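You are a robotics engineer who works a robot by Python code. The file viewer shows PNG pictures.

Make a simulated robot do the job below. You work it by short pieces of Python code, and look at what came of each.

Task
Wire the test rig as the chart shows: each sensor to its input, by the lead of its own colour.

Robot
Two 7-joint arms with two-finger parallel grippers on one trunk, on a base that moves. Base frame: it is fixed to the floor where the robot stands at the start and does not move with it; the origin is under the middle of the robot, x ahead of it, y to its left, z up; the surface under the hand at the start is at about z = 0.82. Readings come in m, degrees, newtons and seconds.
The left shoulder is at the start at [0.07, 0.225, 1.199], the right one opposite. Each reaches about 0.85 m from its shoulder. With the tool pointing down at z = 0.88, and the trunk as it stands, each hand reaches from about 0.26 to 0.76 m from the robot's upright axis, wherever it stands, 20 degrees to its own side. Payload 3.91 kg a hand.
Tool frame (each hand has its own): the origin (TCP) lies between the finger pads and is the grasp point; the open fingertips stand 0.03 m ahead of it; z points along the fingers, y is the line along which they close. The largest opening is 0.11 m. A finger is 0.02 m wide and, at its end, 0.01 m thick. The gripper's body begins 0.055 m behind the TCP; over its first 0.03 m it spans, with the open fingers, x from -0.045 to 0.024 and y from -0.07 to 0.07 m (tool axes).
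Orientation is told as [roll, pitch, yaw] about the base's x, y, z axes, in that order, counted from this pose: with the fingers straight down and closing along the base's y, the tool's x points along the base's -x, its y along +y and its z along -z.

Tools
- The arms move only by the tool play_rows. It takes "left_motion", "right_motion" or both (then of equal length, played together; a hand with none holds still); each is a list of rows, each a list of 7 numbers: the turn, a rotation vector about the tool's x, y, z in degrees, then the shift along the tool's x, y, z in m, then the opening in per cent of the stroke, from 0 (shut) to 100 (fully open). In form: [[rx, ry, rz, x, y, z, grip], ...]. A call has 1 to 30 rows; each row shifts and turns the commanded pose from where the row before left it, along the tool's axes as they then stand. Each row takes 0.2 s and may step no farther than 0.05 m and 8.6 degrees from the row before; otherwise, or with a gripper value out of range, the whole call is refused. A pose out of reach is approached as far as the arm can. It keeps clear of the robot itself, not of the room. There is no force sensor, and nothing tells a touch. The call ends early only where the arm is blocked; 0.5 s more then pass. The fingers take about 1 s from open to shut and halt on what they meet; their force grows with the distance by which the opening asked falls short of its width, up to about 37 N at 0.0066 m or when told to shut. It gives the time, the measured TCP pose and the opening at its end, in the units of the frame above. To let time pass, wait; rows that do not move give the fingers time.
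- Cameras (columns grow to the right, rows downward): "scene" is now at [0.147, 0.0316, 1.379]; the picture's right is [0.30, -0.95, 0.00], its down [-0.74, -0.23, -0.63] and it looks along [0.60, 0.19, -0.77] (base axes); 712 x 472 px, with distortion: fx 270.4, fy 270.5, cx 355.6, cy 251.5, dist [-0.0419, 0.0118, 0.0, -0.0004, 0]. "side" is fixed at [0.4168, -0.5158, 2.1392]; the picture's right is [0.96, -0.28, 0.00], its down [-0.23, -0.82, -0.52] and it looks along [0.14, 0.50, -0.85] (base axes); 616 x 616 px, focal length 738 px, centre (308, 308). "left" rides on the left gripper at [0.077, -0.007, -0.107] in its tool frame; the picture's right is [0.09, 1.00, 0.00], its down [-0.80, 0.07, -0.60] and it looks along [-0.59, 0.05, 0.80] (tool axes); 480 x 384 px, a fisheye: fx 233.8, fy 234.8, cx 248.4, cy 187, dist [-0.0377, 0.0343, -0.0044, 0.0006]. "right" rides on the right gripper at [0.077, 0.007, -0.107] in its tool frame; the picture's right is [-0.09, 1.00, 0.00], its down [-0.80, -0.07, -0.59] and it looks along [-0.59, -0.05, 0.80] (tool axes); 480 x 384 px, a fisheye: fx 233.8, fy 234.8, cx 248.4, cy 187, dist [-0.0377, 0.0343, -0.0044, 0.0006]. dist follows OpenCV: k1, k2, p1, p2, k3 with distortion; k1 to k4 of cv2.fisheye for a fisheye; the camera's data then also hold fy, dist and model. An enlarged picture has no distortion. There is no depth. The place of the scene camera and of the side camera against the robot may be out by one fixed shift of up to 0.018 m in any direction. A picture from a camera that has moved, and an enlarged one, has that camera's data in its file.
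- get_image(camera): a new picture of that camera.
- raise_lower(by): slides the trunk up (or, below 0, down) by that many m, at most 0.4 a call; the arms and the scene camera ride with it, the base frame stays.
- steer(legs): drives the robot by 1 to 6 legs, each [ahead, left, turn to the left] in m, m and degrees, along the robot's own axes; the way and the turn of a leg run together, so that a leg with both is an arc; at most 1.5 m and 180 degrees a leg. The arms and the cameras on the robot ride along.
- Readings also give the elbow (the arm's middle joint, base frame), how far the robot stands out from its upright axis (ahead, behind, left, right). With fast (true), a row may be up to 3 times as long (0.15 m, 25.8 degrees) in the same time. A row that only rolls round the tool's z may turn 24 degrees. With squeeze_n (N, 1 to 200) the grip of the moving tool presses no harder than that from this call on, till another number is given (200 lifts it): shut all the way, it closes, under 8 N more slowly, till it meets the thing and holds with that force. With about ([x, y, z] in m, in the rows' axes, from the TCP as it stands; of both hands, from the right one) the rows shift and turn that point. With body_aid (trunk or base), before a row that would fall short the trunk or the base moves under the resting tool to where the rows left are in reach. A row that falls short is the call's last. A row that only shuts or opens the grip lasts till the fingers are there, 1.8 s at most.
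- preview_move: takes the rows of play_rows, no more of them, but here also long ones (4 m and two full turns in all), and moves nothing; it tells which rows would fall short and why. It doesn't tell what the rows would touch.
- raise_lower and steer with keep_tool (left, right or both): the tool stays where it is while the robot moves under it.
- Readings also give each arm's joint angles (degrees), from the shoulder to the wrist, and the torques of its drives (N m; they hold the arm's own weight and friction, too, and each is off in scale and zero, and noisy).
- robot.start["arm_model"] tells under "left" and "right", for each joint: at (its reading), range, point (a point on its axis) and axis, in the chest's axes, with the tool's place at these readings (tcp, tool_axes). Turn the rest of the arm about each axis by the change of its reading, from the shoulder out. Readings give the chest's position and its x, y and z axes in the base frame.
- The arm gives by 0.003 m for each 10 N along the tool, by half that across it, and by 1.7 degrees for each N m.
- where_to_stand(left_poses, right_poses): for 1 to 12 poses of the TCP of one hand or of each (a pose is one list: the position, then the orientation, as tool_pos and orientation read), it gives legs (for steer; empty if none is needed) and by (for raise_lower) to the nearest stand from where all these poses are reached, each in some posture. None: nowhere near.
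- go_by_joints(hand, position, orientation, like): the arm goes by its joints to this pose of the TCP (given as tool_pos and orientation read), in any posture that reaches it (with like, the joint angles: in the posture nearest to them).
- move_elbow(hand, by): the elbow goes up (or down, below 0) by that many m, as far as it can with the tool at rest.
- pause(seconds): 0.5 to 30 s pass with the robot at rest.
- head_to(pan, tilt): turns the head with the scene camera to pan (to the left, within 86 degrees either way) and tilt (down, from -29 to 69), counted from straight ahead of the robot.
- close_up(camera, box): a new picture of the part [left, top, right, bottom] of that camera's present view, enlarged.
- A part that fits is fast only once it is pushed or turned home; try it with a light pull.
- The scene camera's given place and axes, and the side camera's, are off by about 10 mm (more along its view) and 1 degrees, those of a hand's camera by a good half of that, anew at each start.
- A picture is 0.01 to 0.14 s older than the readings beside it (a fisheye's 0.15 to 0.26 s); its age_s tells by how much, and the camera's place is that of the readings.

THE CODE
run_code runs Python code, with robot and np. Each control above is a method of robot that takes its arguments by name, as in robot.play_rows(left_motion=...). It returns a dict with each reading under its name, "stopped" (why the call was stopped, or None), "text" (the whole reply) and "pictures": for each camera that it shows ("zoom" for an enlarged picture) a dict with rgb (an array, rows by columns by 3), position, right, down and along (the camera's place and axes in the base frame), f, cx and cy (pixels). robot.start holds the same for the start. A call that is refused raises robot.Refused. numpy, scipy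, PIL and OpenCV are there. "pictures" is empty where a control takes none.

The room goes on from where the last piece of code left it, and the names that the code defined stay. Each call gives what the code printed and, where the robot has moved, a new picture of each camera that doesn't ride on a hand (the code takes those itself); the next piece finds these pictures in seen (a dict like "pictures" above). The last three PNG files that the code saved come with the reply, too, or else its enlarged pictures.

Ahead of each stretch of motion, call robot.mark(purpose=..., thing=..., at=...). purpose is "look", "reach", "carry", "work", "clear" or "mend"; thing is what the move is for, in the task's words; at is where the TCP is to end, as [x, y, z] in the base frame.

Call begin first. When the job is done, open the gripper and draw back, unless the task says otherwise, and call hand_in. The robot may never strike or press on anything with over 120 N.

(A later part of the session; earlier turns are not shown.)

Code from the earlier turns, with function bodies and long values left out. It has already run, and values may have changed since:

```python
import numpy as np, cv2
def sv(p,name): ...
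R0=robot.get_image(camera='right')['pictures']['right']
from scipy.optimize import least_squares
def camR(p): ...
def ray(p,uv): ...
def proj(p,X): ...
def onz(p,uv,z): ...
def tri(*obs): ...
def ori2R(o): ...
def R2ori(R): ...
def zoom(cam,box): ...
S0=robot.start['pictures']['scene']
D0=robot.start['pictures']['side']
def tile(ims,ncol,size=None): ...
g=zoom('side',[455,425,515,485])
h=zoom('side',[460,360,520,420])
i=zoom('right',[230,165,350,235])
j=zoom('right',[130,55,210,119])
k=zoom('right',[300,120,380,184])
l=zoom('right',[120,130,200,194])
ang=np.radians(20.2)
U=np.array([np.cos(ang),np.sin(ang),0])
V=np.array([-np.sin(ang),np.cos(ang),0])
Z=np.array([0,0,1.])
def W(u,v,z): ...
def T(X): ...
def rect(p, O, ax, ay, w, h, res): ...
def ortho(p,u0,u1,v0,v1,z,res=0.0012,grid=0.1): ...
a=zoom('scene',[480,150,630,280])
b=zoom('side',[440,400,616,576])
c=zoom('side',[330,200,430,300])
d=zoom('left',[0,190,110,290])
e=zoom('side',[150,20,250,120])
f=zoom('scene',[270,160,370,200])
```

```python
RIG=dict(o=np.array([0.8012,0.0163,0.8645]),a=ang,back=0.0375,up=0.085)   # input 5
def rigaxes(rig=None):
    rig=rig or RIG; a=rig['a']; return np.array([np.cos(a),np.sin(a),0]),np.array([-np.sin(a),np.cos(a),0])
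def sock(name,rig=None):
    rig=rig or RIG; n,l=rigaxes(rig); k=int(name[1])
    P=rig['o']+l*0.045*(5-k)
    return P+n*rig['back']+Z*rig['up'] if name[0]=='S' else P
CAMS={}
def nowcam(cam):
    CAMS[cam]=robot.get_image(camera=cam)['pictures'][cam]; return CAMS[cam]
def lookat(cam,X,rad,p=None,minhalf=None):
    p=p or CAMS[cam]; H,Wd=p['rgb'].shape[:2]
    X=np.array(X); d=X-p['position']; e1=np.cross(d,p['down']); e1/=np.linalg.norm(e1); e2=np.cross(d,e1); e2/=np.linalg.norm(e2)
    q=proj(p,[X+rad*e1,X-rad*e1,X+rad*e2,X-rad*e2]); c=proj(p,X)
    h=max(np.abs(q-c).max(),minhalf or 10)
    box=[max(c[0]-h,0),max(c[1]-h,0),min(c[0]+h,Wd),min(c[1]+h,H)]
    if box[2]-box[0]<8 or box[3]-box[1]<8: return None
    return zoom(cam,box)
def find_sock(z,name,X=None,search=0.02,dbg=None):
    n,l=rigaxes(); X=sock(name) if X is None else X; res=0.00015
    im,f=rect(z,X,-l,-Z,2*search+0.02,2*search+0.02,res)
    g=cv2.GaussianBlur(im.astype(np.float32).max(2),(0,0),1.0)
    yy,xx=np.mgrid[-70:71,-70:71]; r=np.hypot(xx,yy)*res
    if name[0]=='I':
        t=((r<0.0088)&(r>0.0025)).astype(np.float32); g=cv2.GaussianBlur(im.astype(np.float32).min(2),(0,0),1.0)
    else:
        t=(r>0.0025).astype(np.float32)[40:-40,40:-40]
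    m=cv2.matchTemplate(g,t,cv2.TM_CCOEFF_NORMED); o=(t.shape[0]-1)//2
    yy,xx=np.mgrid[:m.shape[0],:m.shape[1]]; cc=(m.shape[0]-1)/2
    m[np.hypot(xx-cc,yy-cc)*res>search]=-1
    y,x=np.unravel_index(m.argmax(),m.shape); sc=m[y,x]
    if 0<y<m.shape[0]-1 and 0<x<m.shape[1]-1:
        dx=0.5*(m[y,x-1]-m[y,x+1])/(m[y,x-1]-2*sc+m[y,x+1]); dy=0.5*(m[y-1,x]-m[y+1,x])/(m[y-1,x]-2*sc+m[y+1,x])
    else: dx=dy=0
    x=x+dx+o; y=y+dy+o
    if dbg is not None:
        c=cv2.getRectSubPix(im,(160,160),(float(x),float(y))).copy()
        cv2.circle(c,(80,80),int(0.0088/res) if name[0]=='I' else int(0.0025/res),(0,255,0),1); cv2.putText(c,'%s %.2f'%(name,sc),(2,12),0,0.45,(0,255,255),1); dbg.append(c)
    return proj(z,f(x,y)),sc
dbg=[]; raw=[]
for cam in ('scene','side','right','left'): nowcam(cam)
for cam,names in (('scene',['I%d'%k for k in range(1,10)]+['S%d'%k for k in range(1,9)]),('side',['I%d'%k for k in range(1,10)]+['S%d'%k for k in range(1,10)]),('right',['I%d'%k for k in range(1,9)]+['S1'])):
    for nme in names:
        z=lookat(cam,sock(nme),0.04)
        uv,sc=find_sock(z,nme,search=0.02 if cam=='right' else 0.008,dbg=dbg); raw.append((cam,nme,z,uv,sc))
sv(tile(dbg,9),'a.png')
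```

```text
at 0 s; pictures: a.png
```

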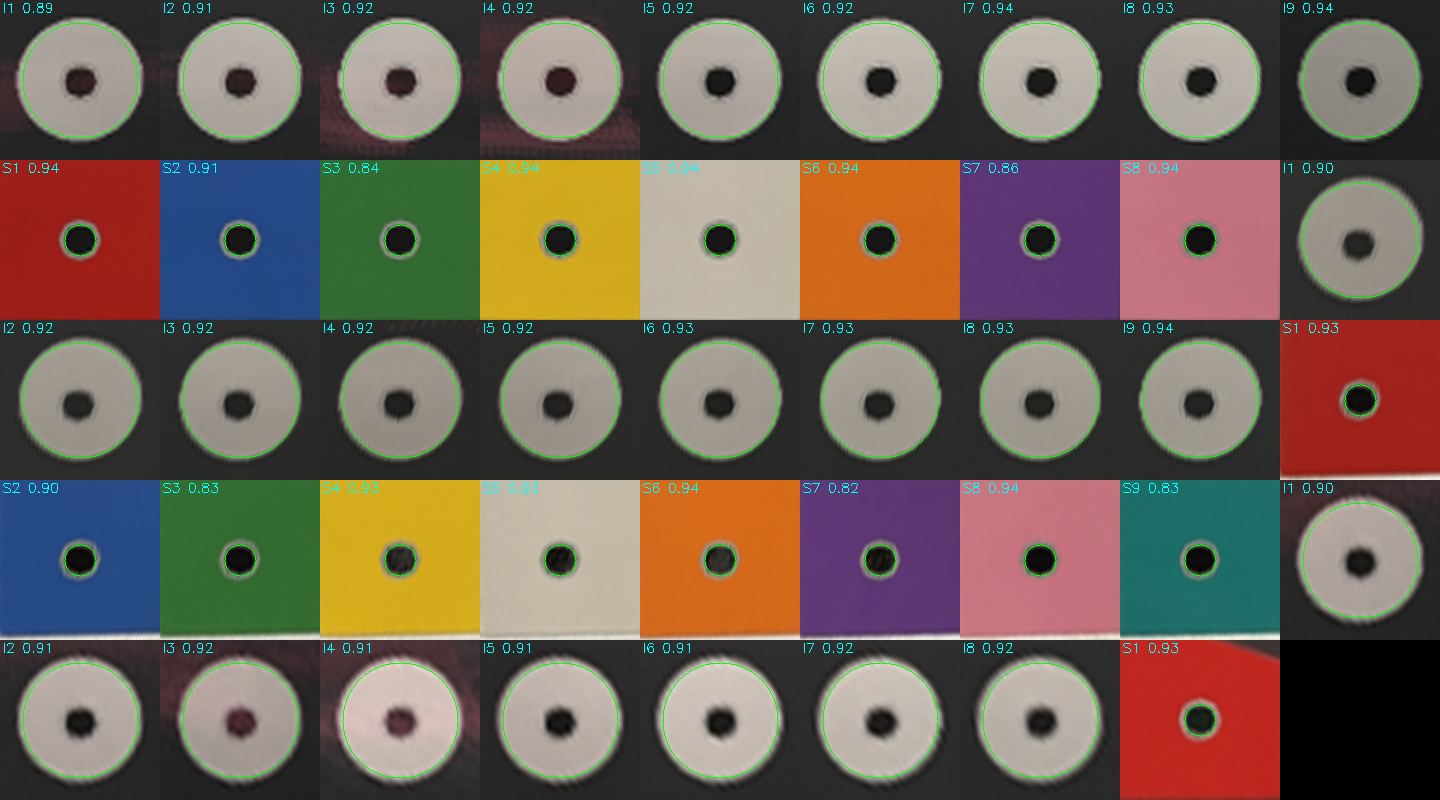

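```python
def find_sock(z,name,X=None,search=0.02,dbg=None):
    n,l=rigaxes(); X=sock(name) if X is None else X; res=0.00015
    im,f=rect(z,X,-l,-Z,2*search+0.024,2*search+0.024,res)
    def match(g,t,c,rad):
        m=cv2.matchTemplate(g,t,cv2.TM_CCOEFF_NORMED); o=(t.shape[0]-1)//2
        yy,xx=np.mgrid[:m.shape[0],:m.shape[1]]
        m2=m.copy(); m2[np.hypot(xx+o-c[0],yy+o-c[1])*res>rad]=-1
        y,x=np.unravel_index(m2.argmax(),m.shape); sc=m[y,x]; dx=dy=0
        if 0<y<m.shape[0]-1 and 0<x<m.shape[1]-1:
            dx=np.clip(0.5*(m[y,x-1]-m[y,x+1])/(m[y,x-1]-2*sc+m[y,x+1]-1e-9),-1,1); dy=np.clip(0.5*(m[y-1,x]-m[y+1,x])/(m[y-1,x]-2*sc+m[y+1,x]-1e-9),-1,1)
        return (x+dx+o,y+dy+o),sc
    yy,xx=np.mgrid[-74:75,-74:75]; r=np.hypot(xx,yy)*res
    c=((im.shape[1]-1)/2,(im.shape[0]-1)/2); rad=search; sc1=1
    if name[0]=='I':
        g=cv2.GaussianBlur(im.astype(np.float32).min(2),(0,0),1.0)
        c,sc1=match(g,((r<0.0093)&(r>0.0023)).astype(np.float32),c,rad); rad=0.0015
    g=cv2.GaussianBlur(im.astype(np.float32).max(2),(0,0),1.0)
    (x,y),sc=match(g,np.clip((r-0.0023)/res+0.5,0,1).astype(np.float32)[48:-48,48:-48],c,rad); sc=min(sc,sc1)
    if dbg is not None:
        c=cv2.getRectSubPix(im,(161,161),(float(x),float(y))).copy()
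        cv2.circle(c,(80,80),int(0.0025/res),(0,255,0),1); cv2.putText(c,'%s %.2f'%(name,sc),(2,12),0,0.45,(0,255,255),1); dbg.append(c)
    return proj(z,f(x,y)),sc
HUE=dict(red=1,orange=13,yellow=25,green=62,teal=90,blue=110,purple=138,pink=171)
def cmask(rgb,col):
    h=cv2.cvtColor(cv2.GaussianBlur(rgb,(0,0),0.8),cv2.COLOR_RGB2HSV).astype(int); H,S,Vv=h[...,0],h[...,1],h[...,2]
    if col=='white': return ((S<70)&(Vv>150)).astype(np.uint8)
    d=np.abs((H-HUE[col]+90)%180-90); tol=dict(red=6,orange=6,yellow=7,green=14,teal=12,blue=10,purple=14,pink=9)[col]
    chroma=S*Vv/255
    m=(d<=tol)&(chroma>dict(green=28,teal=34,purple=34,blue=40,pink=36).get(col,60))
    if col=='pink': m&=S<160
    if col=='red': m&=S>130
    return m.astype(np.uint8)
PL=dict(L=0.026,R=0.0075,pin=0.013)
def plugverts(c,ax,roll=0,L=None,R=None):
    L=L or PL['L']; R=R or PL['R']
    s=np.cross(Z,ax); s/=np.linalg.norm(s); t=np.cross(ax,s)
    a=roll+np.arange(6)*np.pi/3; ring=R*(np.outer(np.cos(a),s)+np.outer(np.sin(a),t))
    return np.r_[c+ring+ax*L/2,c+ring-ax*L/2]
def hullsd(q,pts):
    from scipy.spatial import ConvexHull
    e=ConvexHull(q).equations
    return (pts@e[:,:2].T+e[:,2]).max(1)
def dirv(yaw,pit=0): return np.array([np.cos(yaw)*np.cos(pit),np.sin(yaw)*np.cos(pit),np.sin(pit)])
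def plugpts(z,col,near):
    m=cmask(z['rgb'],col); s=z['f']/((near-z['position'])@z['along'])   # px per m
    k=max(3,int(0.0062*s)|1); mo=cv2.morphologyEx(cv2.morphologyEx(m,cv2.MORPH_CLOSE,np.ones((5,5),np.uint8)),cv2.MORPH_OPEN,cv2.getStructuringElement(cv2.MORPH_ELLIPSE,(k,k)))
    n,lab,st,cen=cv2.connectedComponentsWithStats(mo)
    if n<2: return None
    q=proj(z,near); cand=[i for i in range(1,n) if st[i,4]>0.3*0.026*0.013*s*s*0.5] or list(range(1,n))
    i=min(cand,key=lambda i:np.hypot(*(cen[i]-q)))
    reg=cv2.dilate((lab==i).astype(np.uint8),np.ones((k//2|1,k//2|1),np.uint8))
    cs,_=cv2.findContours(m,cv2.RETR_EXTERNAL,cv2.CHAIN_APPROX_NONE); P=np.concatenate([c[:,0] for c in cs])
    return P[reg[P[:,1],P[:,0]]>0].astype(float),cen[i],s
def fitplug(z,col,near,yaw,zc,dbg=None,free=False,roll=0):
    r=plugpts(z,col,near)
    if r is None: return None
    P,cen,s=r; c0=onz(z,cen,zc)+dirv(yaw)*0.002
    def mk(x): return plugverts(np.array([x[0],x[1],zc]),dirv(x[2]),roll,*( (x[3],x[4]) if free else ()))
    def res(x): return (hullsd(proj(z,mk(x)),P)+0.5)/s*1000
    best=None
    for dy in (0,0.3,-0.3):
        x=np.r_[c0[:2],yaw+dy]; x=np.r_[x,PL['L'],PL['R']] if free else x
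        for fs in (1.0,0.25):
            o=least_squares(res,x,loss='cauchy',f_scale=fs,x_scale=np.r_[1e-3,1e-3,0.05,1e-3,1e-3][:len(x)]); x=o.x
        if best is None or o.cost<best.cost: best=o
    x=best.x; c=np.array([x[0],x[1],zc])
    if dbg is not None:
        im=z['rgb'].copy(); q=proj(z,mk(x)); cv2.polylines(im,[(cv2.convexHull(q.astype(np.float32))*16).astype(np.int32)],True,(0,255,255),1,cv2.LINE_AA,4)
        t=proj(z,c+dirv(x[2])*(PL['L']/2+PL['pin'])); cv2.circle(im,tuple(int(round(a)) for a in t),3,(255,0,0),-1)
        cc=proj(z,c); w=int(0.06*s); im=cv2.resize(cv2.getRectSubPix(im,(w,w),(float(cc[0]),float(cc[1]))),(240,240),interpolation=cv2.INTER_AREA); dbg.append(im)
    return c,x[2],x[3:],np.median(np.abs(res(x)))
plug0={'orangeL':(0.340,0.152,90),'orangeR':(0.348,-0.258,-90),'purpleL':(0.384,0.045,90),'purpleR':(0.385,-0.365,-90),'greenL':(0.692,0.328,90),'greenR':(0.692,-0.083,-90),
'pinkL':(0.728,0.192,90),'pinkR':(0.73,-0.22,-90),'blueR':(0.755,0.303,-90),'tealR':(0.803,0.170,-90),'redR':(0.868,0.25,-90),'whiteR':(0.887,0.368,-90),'yellowL':(0.90,0.115,90)}
dbg=[]; rawp=[]
for cam in ('side','scene','right','left'):
    for k,(u,v,y) in plug0.items():
        if cam=='left' and k not in('orangeL','orangeR','purpleL','purpleR','greenR','pinkL','tealR','redR','blueR'): continue
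        if cam=='right' and k in('orangeL','yellowL'): continue
        if cam=='side' and k=='greenL': continue
        X=W(u,v,0.828); z=lookat(cam,X,0.05)
        r=fitplug(z,k[:-1],X,np.radians(y)+ang,0.828,dbg,free=(cam in('side','scene')))
        if r is None: print(cam,k,None); continue
        print(cam,k,T(r[0]),round(np.degrees(r[1]-ang),1),r[2],round(r[3],2)); rawp.append((cam,k,z,proj(z,r[0]),r[3]))
sv(tile(dbg,8),'a.png')
```

```text
side orangeL [0.3421 0.1483 0.828 ] 91.6 [0.0305 0.0055] 0.07
side orangeR [ 0.3538 -0.2538  0.828 ] -88.4 [0.0307 0.0055] 0.07
side purpleL [0.387  0.0421 0.828 ] 90.5 [0.0297 0.0058] 0.09
side purpleR [ 0.392  -0.3595  0.828 ] -89.4 [0.0291 0.0057] 0.07
side greenR [ 0.6952 -0.0786  0.828 ] -89.7 [0.0275 0.0058] 0.11
side pinkL [0.7287 0.1873 0.828 ] 90.4 [0.0296 0.0065] 0.09
side pinkR [ 0.7328 -0.2149  0.828 ] -89.4 [0.0296 0.0064] 0.08
side blueR [0.7534 0.3076 0.828 ] -82.2 [0.0257 0.0064] 0.11
side tealR [0.8034 0.1751 0.828 ] -89.4 [0.0258 0.0065] 0.15
side redR [0.8695 0.2524 0.828 ] -88.9 [0.0271 0.0065] 0.2
side whiteR [0.8864 0.3732 0.828 ] -89.4 [0.0235 0.0067] 0.21
side yellowL [0.8996 0.1075 0.828 ] 87.3 [0.0297 0.0066] 0.1
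scene orangeL [0.3342 0.1513 0.828 ] 91.7 [0.0322 0.0062] 0.09
scene orangeR [ 0.3465 -0.2607  0.828 ] -88.1 [0.0315 0.0061] 0.11
scene purpleL [0.3806 0.0415 0.828 ] 90.6 [0.0326 0.0065] 0.09
scene purpleR [ 0.3854 -0.3696  0.828 ] -89.5 [0.0281 0.0064] 0.11
scene greenL [0.7028 0.3398 0.828 ] 89.7 [0.03   0.0062] 0.11
scene greenR [ 0.7024 -0.0817  0.828 ] -89.9 [0.0329 0.0062] 0.09
scene pinkL [0.7403 0.1958 0.828 ] 90.1 [0.0329 0.0059] 0.09
scene pinkR [ 0.7407 -0.2219  0.828 ] -89.8 [0.0324 0.0058] 0.09
scene blueR [0.768  0.3222 0.828 ] -82.4 [0.029  0.0061] 0.11
scene tealR [0.8197 0.1838 0.828 ] -89.8 [ 0.0311 -0.0057] 0.1
scene redR [0.8914 0.2668 0.828 ] -89.2 [0.0301 0.0059] 0.11
scene whiteR [0.9118 0.3936 0.828 ] -89.9 [0.0278 0.0055] 0.1
scene yellowL [0.9219 0.1134 0.828 ] 85.9 [0.0332 0.0062] 0.08
right orangeR [ 0.3477 -0.2585  0.828 ] -89.1 [] 1.19
right purpleL [0.3808 0.0426 0.828 ] 90.0 [] 1.26
right purpleR [ 0.3815 -0.3655  0.828 ] -89.8 [] 1.18
right greenL [0.6905 0.3192 0.828 ] 89.6 [] 1.21
right greenR [ 0.6915 -0.0874  0.828 ] -96.7 [] 0.87
right pinkL [0.7268 0.1839 0.828 ] 84.6 [] 0.73
right pinkR [ 0.7279 -0.2239  0.828 ] -83.3 [] 0.86
right blueR [0.7538 0.3026 0.828 ] -95.8 [] 0.97
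right tealR [0.803  0.1693 0.828 ] -104.1 [] 1.0
right redR [0.87   0.2469 0.828 ] -104.0 [] 1.02
right whiteR [0.8886 0.3683 0.828 ] -105.6 [] 1.11
left orangeL [0.3343 0.146  0.828 ] 79.6 [] 1.57
left orangeR [ 0.3498 -0.2542  0.828 ] -94.4 [] 0.9
left purpleL [0.3779 0.0395 0.828 ] 90.5 [] 1.22
left purpleR [ 0.3881 -0.358   0.828 ] -99.2 [] 0.89
left greenR [ 0.685  -0.0797  0.828 ] -82.5 [] 1.06
left pinkL [0.7173 0.1858 0.828 ] 99.6 [] 0.89
left blueR [0.7409 0.3009 0.828 ] -71.4 [] 1.04
left tealR [0.7897 0.1706 0.828 ] -76.5 [] 1.06
left redR [0.8525 0.2475 0.828 ] -88.6 [] 0.84
at 0 s; pictures: a.png
```

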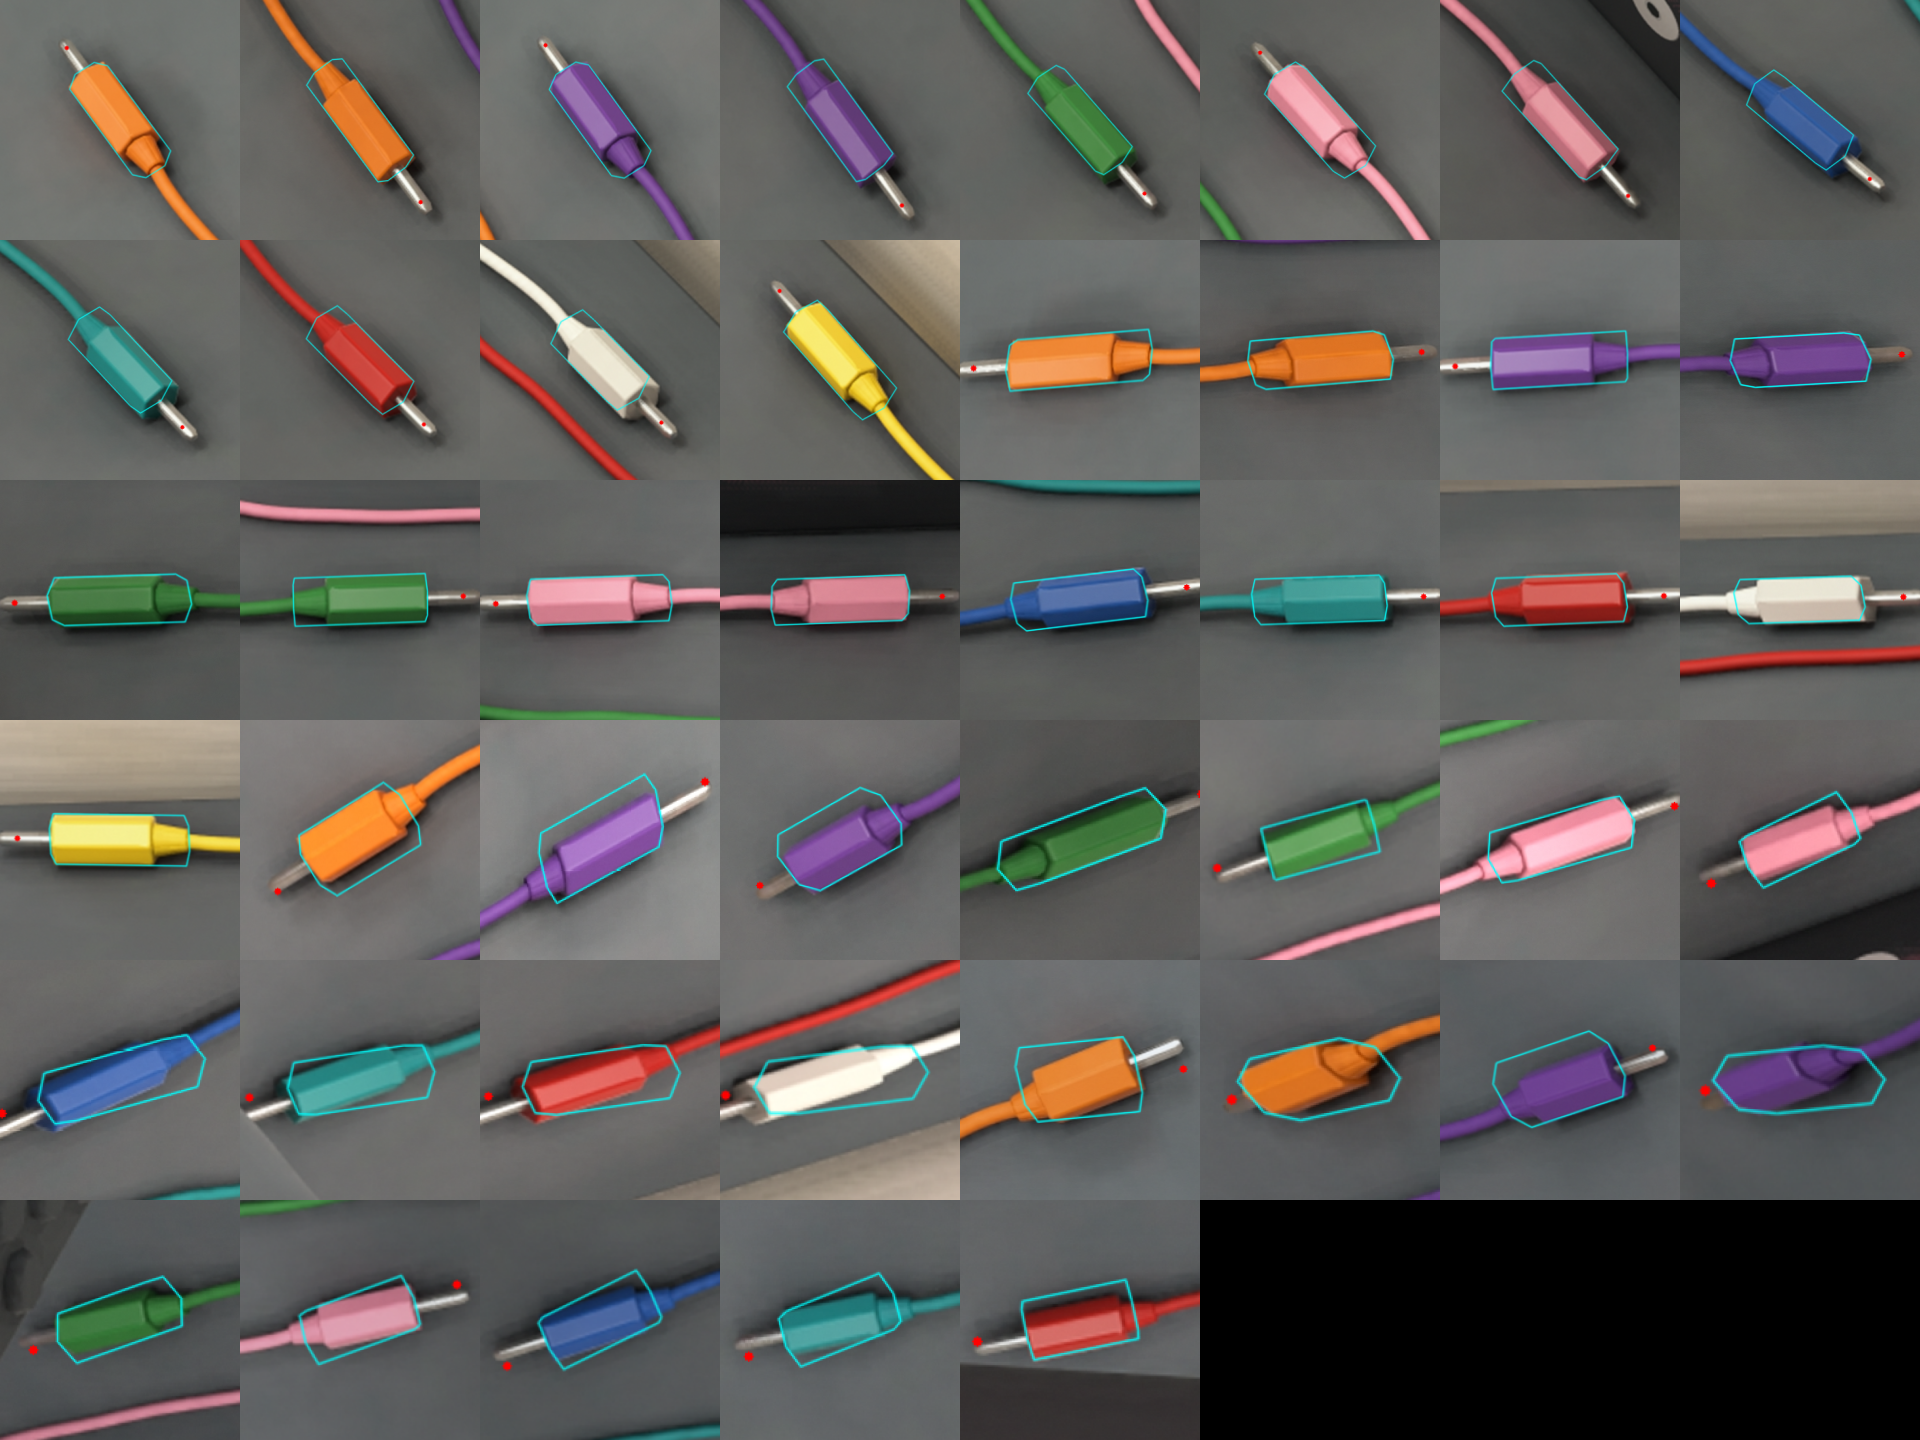

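```python
def cmask(rgb,col):
    h=cv2.cvtColor(cv2.GaussianBlur(rgb,(0,0),0.8),cv2.COLOR_RGB2HSV).astype(int); H,S,Vv=h[...,0],h[...,1],h[...,2]
    if col=='white':
        r=cv2.GaussianBlur(rgb,(0,0),0.8).astype(int)
        return ((S<80)&((Vv>160)|((Vv>95)&(r[...,0]-r[...,2]>14)))).astype(np.uint8)
    d=np.abs((H-HUE[col]+90)%180-90); tol=dict(red=6,orange=6,yellow=7,green=14,teal=12,blue=10,purple=14,pink=9)[col]
    chroma=S*Vv/255
    m=(d<=tol)&((chroma>dict(green=28,teal=34,purple=34,blue=40,pink=36).get(col,60))|((S>120)&(Vv>30)))
    if col=='pink': m&=S<170
    if col=='red': m&=S>130
    return m.astype(np.uint8)
PL=dict(L=0.024,R=0.00635,pin=0.014,cl=0.008,c0=0.0042,c1=0.0027)
def plugparts(c,ax,roll=np.pi/6,L=None,R=None):
    L=L or PL['L']; R=R or PL['R']
    s=np.cross(Z,ax); s/=np.linalg.norm(s); t=np.cross(ax,s)
    a=roll+np.arange(6)*np.pi/3; ring=R*(np.outer(np.cos(a),s)+np.outer(np.sin(a),t))
    a=np.arange(12)*np.pi/6; rr=np.outer(np.cos(a),s)+np.outer(np.sin(a),t)
    return np.r_[c+ring+ax*L/2,c+ring-ax*L/2], np.r_[c-ax*L/2+rr*PL['c0'],c-ax*(L/2+PL['cl'])+rr*PL['c1']], np.r_[c+ax*L/2+rr*0.00175,c+ax*(L/2+PL['pin']-0.002)+rr*0.00175,[c+ax*(L/2+PL['pin'])]]
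def hullsd(q,pts):
    h=cv2.convexHull(q.astype(np.float32),returnPoints=False)[:,0]; p=q[h]; e=np.roll(p,-1,0)-p
    n=np.c_[e[:,1],-e[:,0]]/np.maximum(np.linalg.norm(e,axis=1),1e-9)[:,None]
    if ((q.mean(0)-p)*n).sum()>0: n=-n
    return (pts@n.T-(p*n).sum(1)).max(1)
def drawplug(im,z,parts,colr=(0,255,255)):
    for P in parts: cv2.polylines(im,[(cv2.convexHull(proj(z,P).astype(np.float32))*16).astype(np.int32)],True,colr,1,cv2.LINE_AA,4)
def fitplug(z,col,near,yaw,zc,dbg=None,free=False,roll=np.pi/6,size=240):
    r=plugpts(z,col,near)
    if r is None: return None
    P,cen,s=r; c0=onz(z,cen,zc)+dirv(yaw)*0.002
    def mk(x): return plugparts(np.array([x[0],x[1],zc]),dirv(x[2]),roll,*( (x[3],x[4]) if free else ()))
    def res(x):
        b,c,_=mk(x); return (np.minimum(hullsd(proj(z,b),P),hullsd(proj(z,c),P))+0.5)/s*1000
    best=None
    for dy in (0,0.3,-0.3):
        x=np.r_[c0[:2],yaw+dy]; x=np.r_[x,PL['L'],PL['R']] if free else x
        for fs in (1.0,0.25):
            o=least_squares(res,x,loss='cauchy',f_scale=fs,x_scale=np.r_[1e-3,1e-3,0.05,1e-3,1e-3][:len(x)]); x=o.x
        if best is None or o.cost<best.cost: best=o
    x=best.x; c=np.array([x[0],x[1],zc])
    if dbg is not None:
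        im=z['rgb'].copy(); drawplug(im,z,mk(x))
        cc=proj(z,c); w=int(0.065*s); im=cv2.resize(cv2.getRectSubPix(im,(w,w),(float(cc[0]),float(cc[1]))),(size,size),interpolation=cv2.INTER_AREA); dbg.append(im)
    return c,x[2],x[3:],np.median(np.abs(res(x)))
dbg=[]; rawp2=[]
for cam,k,z,_,_ in rawp:
    u,v,y=plug0[k]; r=fitplug(z,k[:-1],W(u,v,0.828),np.radians(y)+ang,0.828,dbg,free=(cam in('side','scene')),size=200)
    print(cam,k,T(r[0]),round(np.degrees(r[1]-ang),1),r[2],round(r[3],2)); rawp2.append((cam,k,z,proj(z,r[0]),r[3]))
sv(tile(dbg,8),'a.png')
```

```text
side orangeL [0.3421 0.1509 0.828 ] 92.0 [0.0247 0.006 ] 0.06
side orangeR [ 0.354  -0.2575  0.828 ] -88.3 [0.0242 0.006 ] 0.06
side purpleL [0.387  0.0453 0.828 ] 90.4 [0.0226 0.0062] 0.06
side purpleR [ 0.392  -0.3631  0.828 ] -89.2 [0.0221 0.0061] 0.06
side greenR [ 0.6952 -0.0819  0.828 ] -89.0 [0.0214 0.0056] 0.08
side pinkL [0.7286 0.1904 0.828 ] 90.8 [0.0237 0.0061] 0.07
side pinkR [ 0.7328 -0.2186  0.828 ] -89.3 [0.0231 0.006 ] 0.06
side blueR [0.754 0.303 0.828] -81.9 [0.0234 0.0058] 0.06
side tealR [0.8034 0.1716 0.828 ] -89.3 [0.0208 0.006 ] 0.06
side redR [0.8695 0.2485 0.828 ] -88.6 [0.0237 0.0059] 0.05
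side whiteR [0.8864 0.3689 0.828 ] -89.3 [0.0213 0.0061] 0.06
side yellowL [0.8997 0.1103 0.828 ] 87.6 [0.0247 0.006 ] 0.07
scene orangeL [0.334  0.1544 0.828 ] 91.5 [0.0263 0.006 ] 0.07
scene orangeR [ 0.3465 -0.2638  0.828 ] -88.1 [0.0256 0.006 ] 0.08
scene purpleL [0.3805 0.0457 0.828 ] 90.7 [0.0244 0.0061] 0.07
scene purpleR [ 0.3854 -0.372   0.828 ] -89.6 [0.0238 0.006 ] 0.08
scene greenL [0.7027 0.3421 0.828 ] 89.6 [0.025  0.0063] 0.07
scene greenR [ 0.7024 -0.0857  0.828 ] -89.4 [0.025  0.0062] 0.07
scene pinkL [0.7404 0.1992 0.828 ] 90.4 [0.0261 0.006 ] 0.07
scene pinkR [ 0.7408 -0.2253  0.828 ] -90.1 [0.0254 0.006 ] 0.07
scene blueR [0.7681 0.3191 0.828 ] -82.8 [0.0248 0.0066] 0.08
scene tealR [0.8196 0.1804 0.828 ] -90.2 [0.0247 0.0062] 0.08
scene redR [0.8911 0.2631 0.828 ] -89.8 [0.0257 0.0067] 0.1
scene whiteR [0.9116 0.3899 0.828 ] -89.5 [0.026  0.0061] 0.08
scene yellowL [0.9219 0.1164 0.828 ] 86.5 [0.0269 0.007 ] 0.08
right orangeR [ 0.346  -0.2597  0.828 ] -89.4 [] 0.28
right purpleL [0.3826 0.0439 0.828 ] 89.8 [] 0.1
right purpleR [ 0.3833 -0.3671  0.828 ] -89.8 [] 0.1
right greenL [0.6911 0.3213 0.828 ] 90.3 [] 0.36
right greenR [ 0.6918 -0.0884  0.828 ] -88.1 [] 0.24
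right pinkL [0.7271 0.1855 0.828 ] 90.4 [] 0.22
right pinkR [ 0.7284 -0.2254  0.828 ] -89.6 [] 0.25
right blueR [0.753  0.2981 0.828 ] -82.6 [] 0.26
right tealR [0.8024 0.1651 0.828 ] -89.4 [] 0.32
right redR [0.8687 0.2425 0.828 ] -89.3 [] 0.16
right whiteR [0.8871 0.3616 0.828 ] -88.4 [] 0.38
left orangeL [0.335  0.1478 0.828 ] 92.0 [] 0.19
left orangeR [ 0.3483 -0.2569  0.828 ] -88.3 [] 0.31
left purpleL [0.3799 0.0422 0.828 ] 91.2 [] 0.19
left purpleR [ 0.3866 -0.3613  0.828 ] -88.6 [] 0.32
left greenR [ 0.686  -0.0821  0.828 ] -86.3 [] 0.42
left pinkL [0.7175 0.1876 0.828 ] 89.7 [] 0.35
left blueR [0.7412 0.2992 0.828 ] -82.1 [] 0.21
left tealR [0.7899 0.1689 0.828 ] -91.1 [] 0.27
left redR [0.8545 0.2461 0.828 ] -89.4 [] 0.22
at 0 s; pictures: a.png
```

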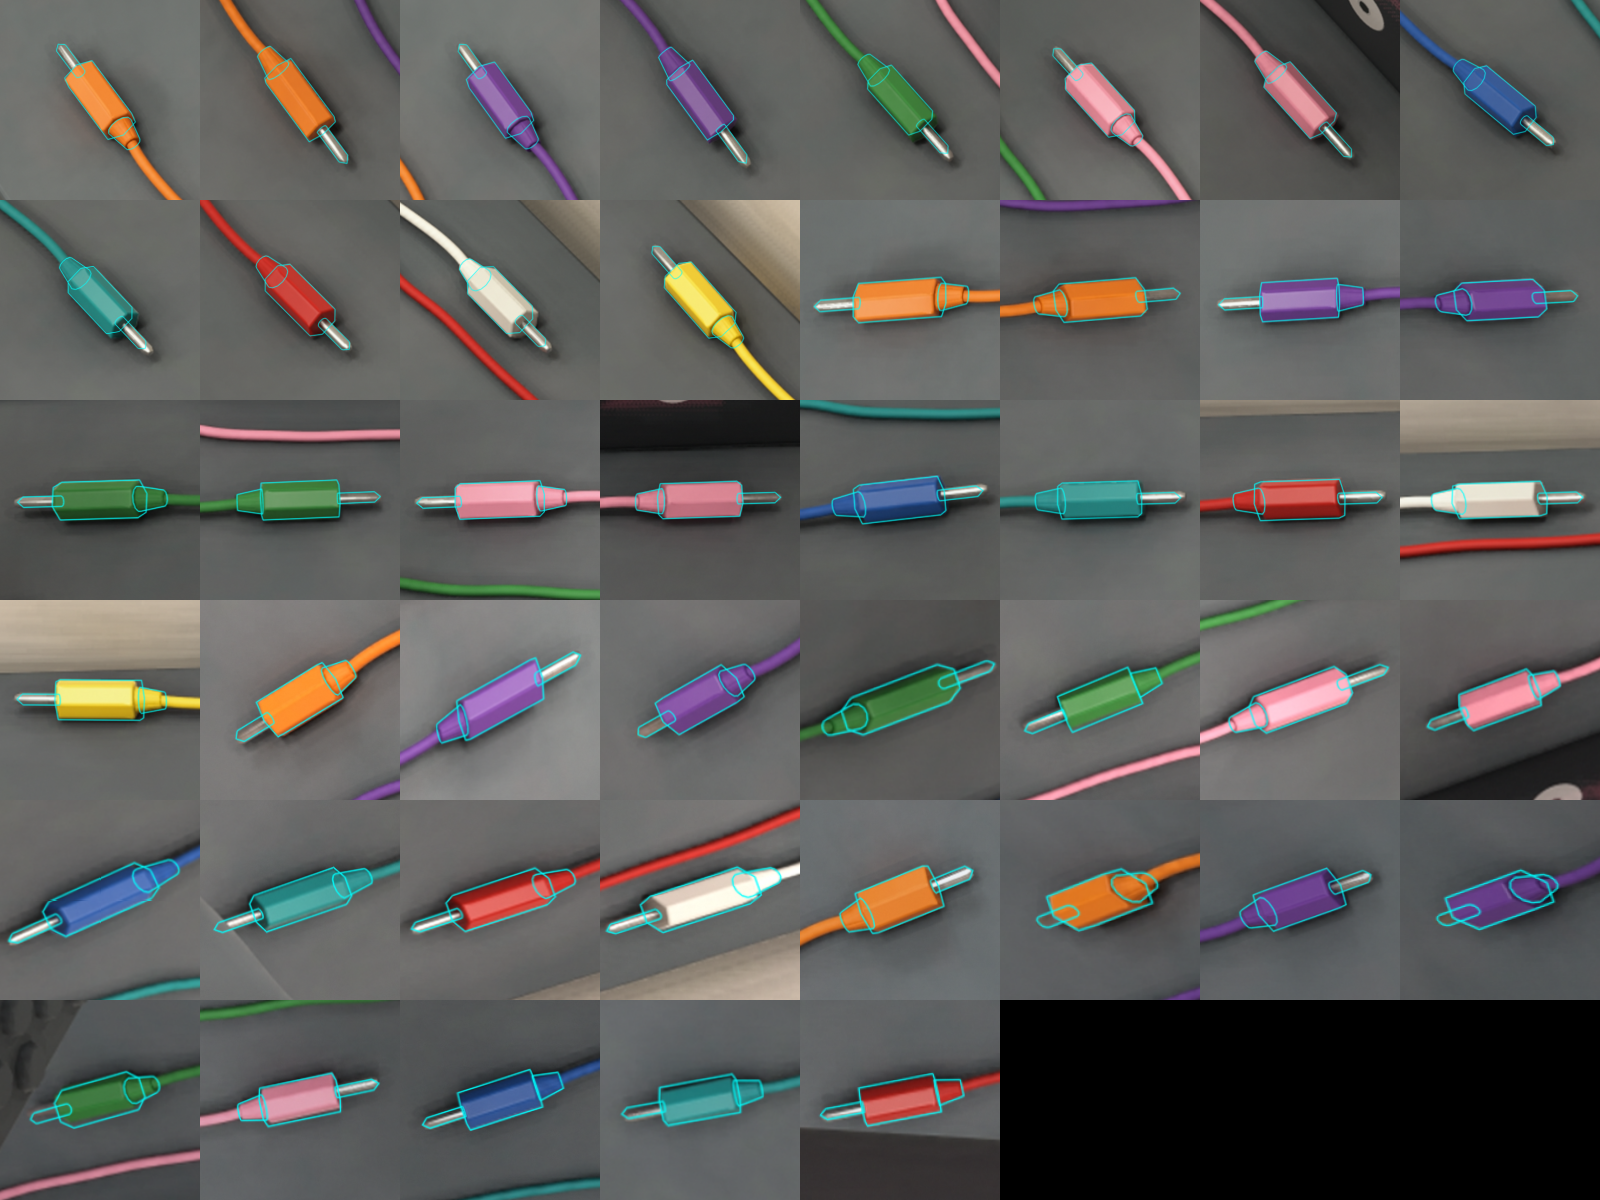

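```python
PL['R']=0.0061
ST=robot.start
def pose(h,st=None):
    st=st or ST; return np.array(st[h+'_tool_pos']),ori2R(st[h+'_orientation'])
ims=[]; fz={}
for h in ('left','right'):
    p,R=pose(h); c=CAMS[h]
    print(h,'cam in tool',R.T@(c['position']-p),(camR(c)@R))
    for s in (1,-1):
        X=p+R@np.array([0,s*0.055,0.025]); z=lookat(h,X,0.022); fz[h,s]=z
        im=z['rgb'].copy()
        for q in proj(z,[p+R@np.array([a,s*0.055,zz]) for a in (0.01,-0.01) for zz in (0.03,0.02)]): cv2.circle(im,tuple(int(round(a)) for a in q),2,(255,0,0),-1)
        ims.append(im)
sv(tile(ims,2),'a.png')
p,R=pose('right'); a=lookat('scene',p+R@np.array([0,0.055,0]),0.05); b=lookat('side',p,0.1); p,R=pose('left'); c=lookat('scene',p+R@np.array([0,0.,0]),0.1); d=lookat('side',p,0.1)
sv(tile([a,b,c,d],2),'b.png')
print(ST['left_tool_pos'],ST['left_orientation'],ST['left_grip_width'])
```

```text
left cam in tool [ 0.0774 -0.0087 -0.105 ] [[ 0.0868  0.9963  0.0009]
 [-0.7997  0.0702 -0.5962]
 [-0.594   0.051   0.8028]]
right cam in tool [ 0.0779  0.0079 -0.1074] [[-0.0882  0.9961 -0.0006]
 [-0.8015 -0.0713 -0.5937]
 [-0.5914 -0.0519  0.8046]]
[0.3212, 0.4004, 1.2045] [-0.1, 0.2, 0.1] 0.11
at 0 s; pictures: a.png, b.png
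```

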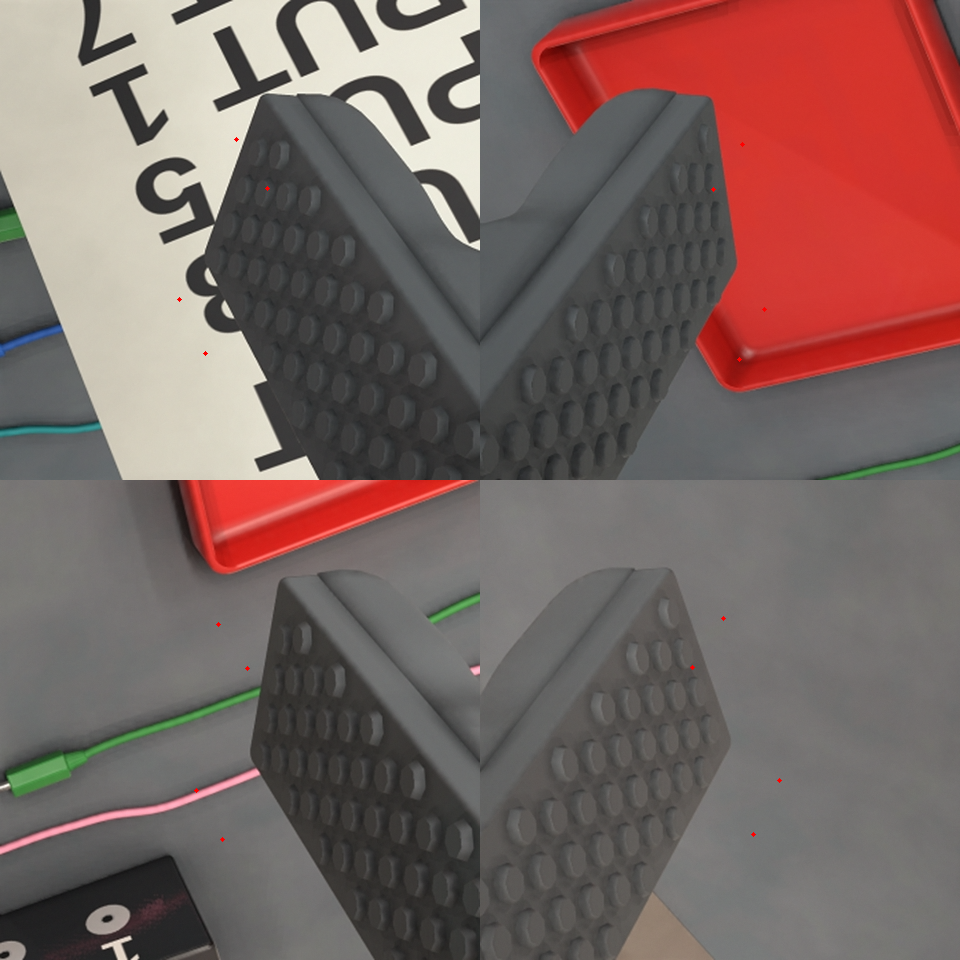

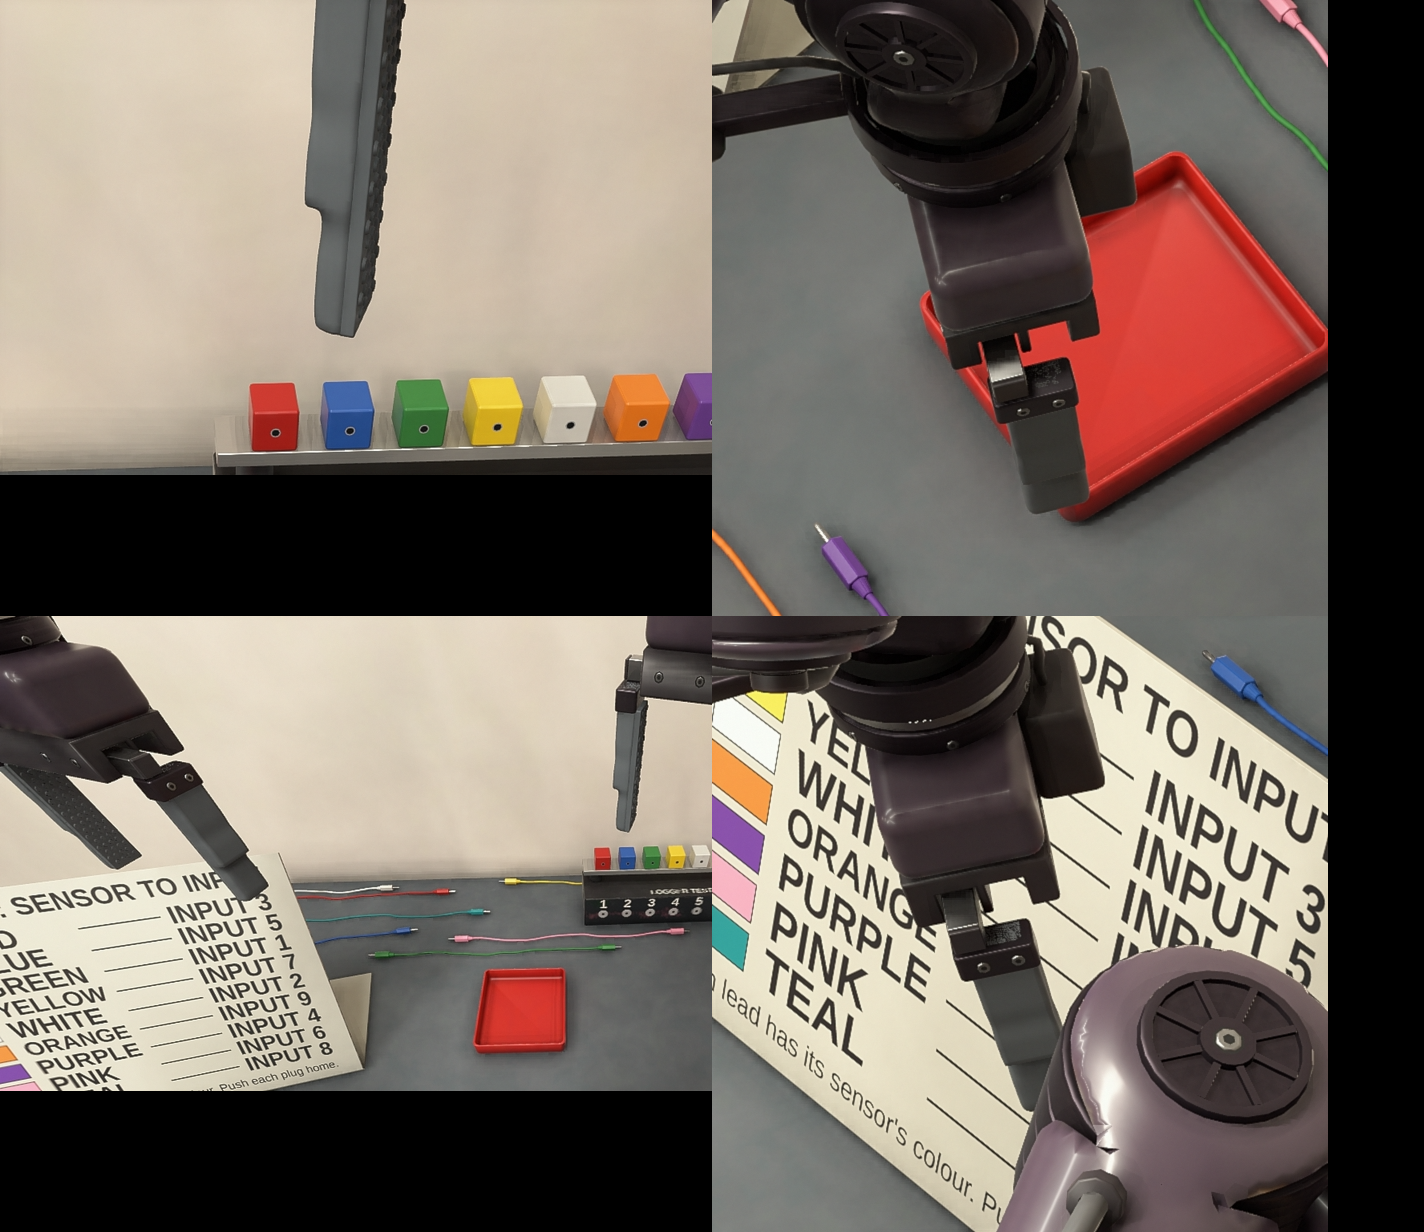

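```python
sz={}; ims=[]
for h in ('left','right'):
    p,R=pose(h)
    for s in (1,-1):
        z=lookat('scene',p+R@np.array([0,s*0.058,0.03]),0.03); sz[h,s]=z; im=z['rgb'].copy()
        for q in proj(z,[p+R@np.array([a,s*0.055,zz]) for a in (0.01,-0.01) for zz in (0.03,0.02)]): cv2.circle(im,tuple(int(round(a)) for a in q),2,(255,0,0),-1)
        ims.append(im)
sv(tile(ims,2),'a.png')
p,R=pose('right'); zsr=lookat('side',p+R@np.array([0,-0.058,0.02]),0.035); im=zsr['rgb'].copy()
for q in proj(zsr,[p+R@np.array([a,-0.065,zz]) for a in (0.01,-0.01) for zz in (0.03,0.0)]): cv2.circle(im,tuple(int(round(a)) for a in q),2,(255,0,0),-1)
sv(im,'b.png')
```

```text
at 0 s; pictures: a.png, b.png
```

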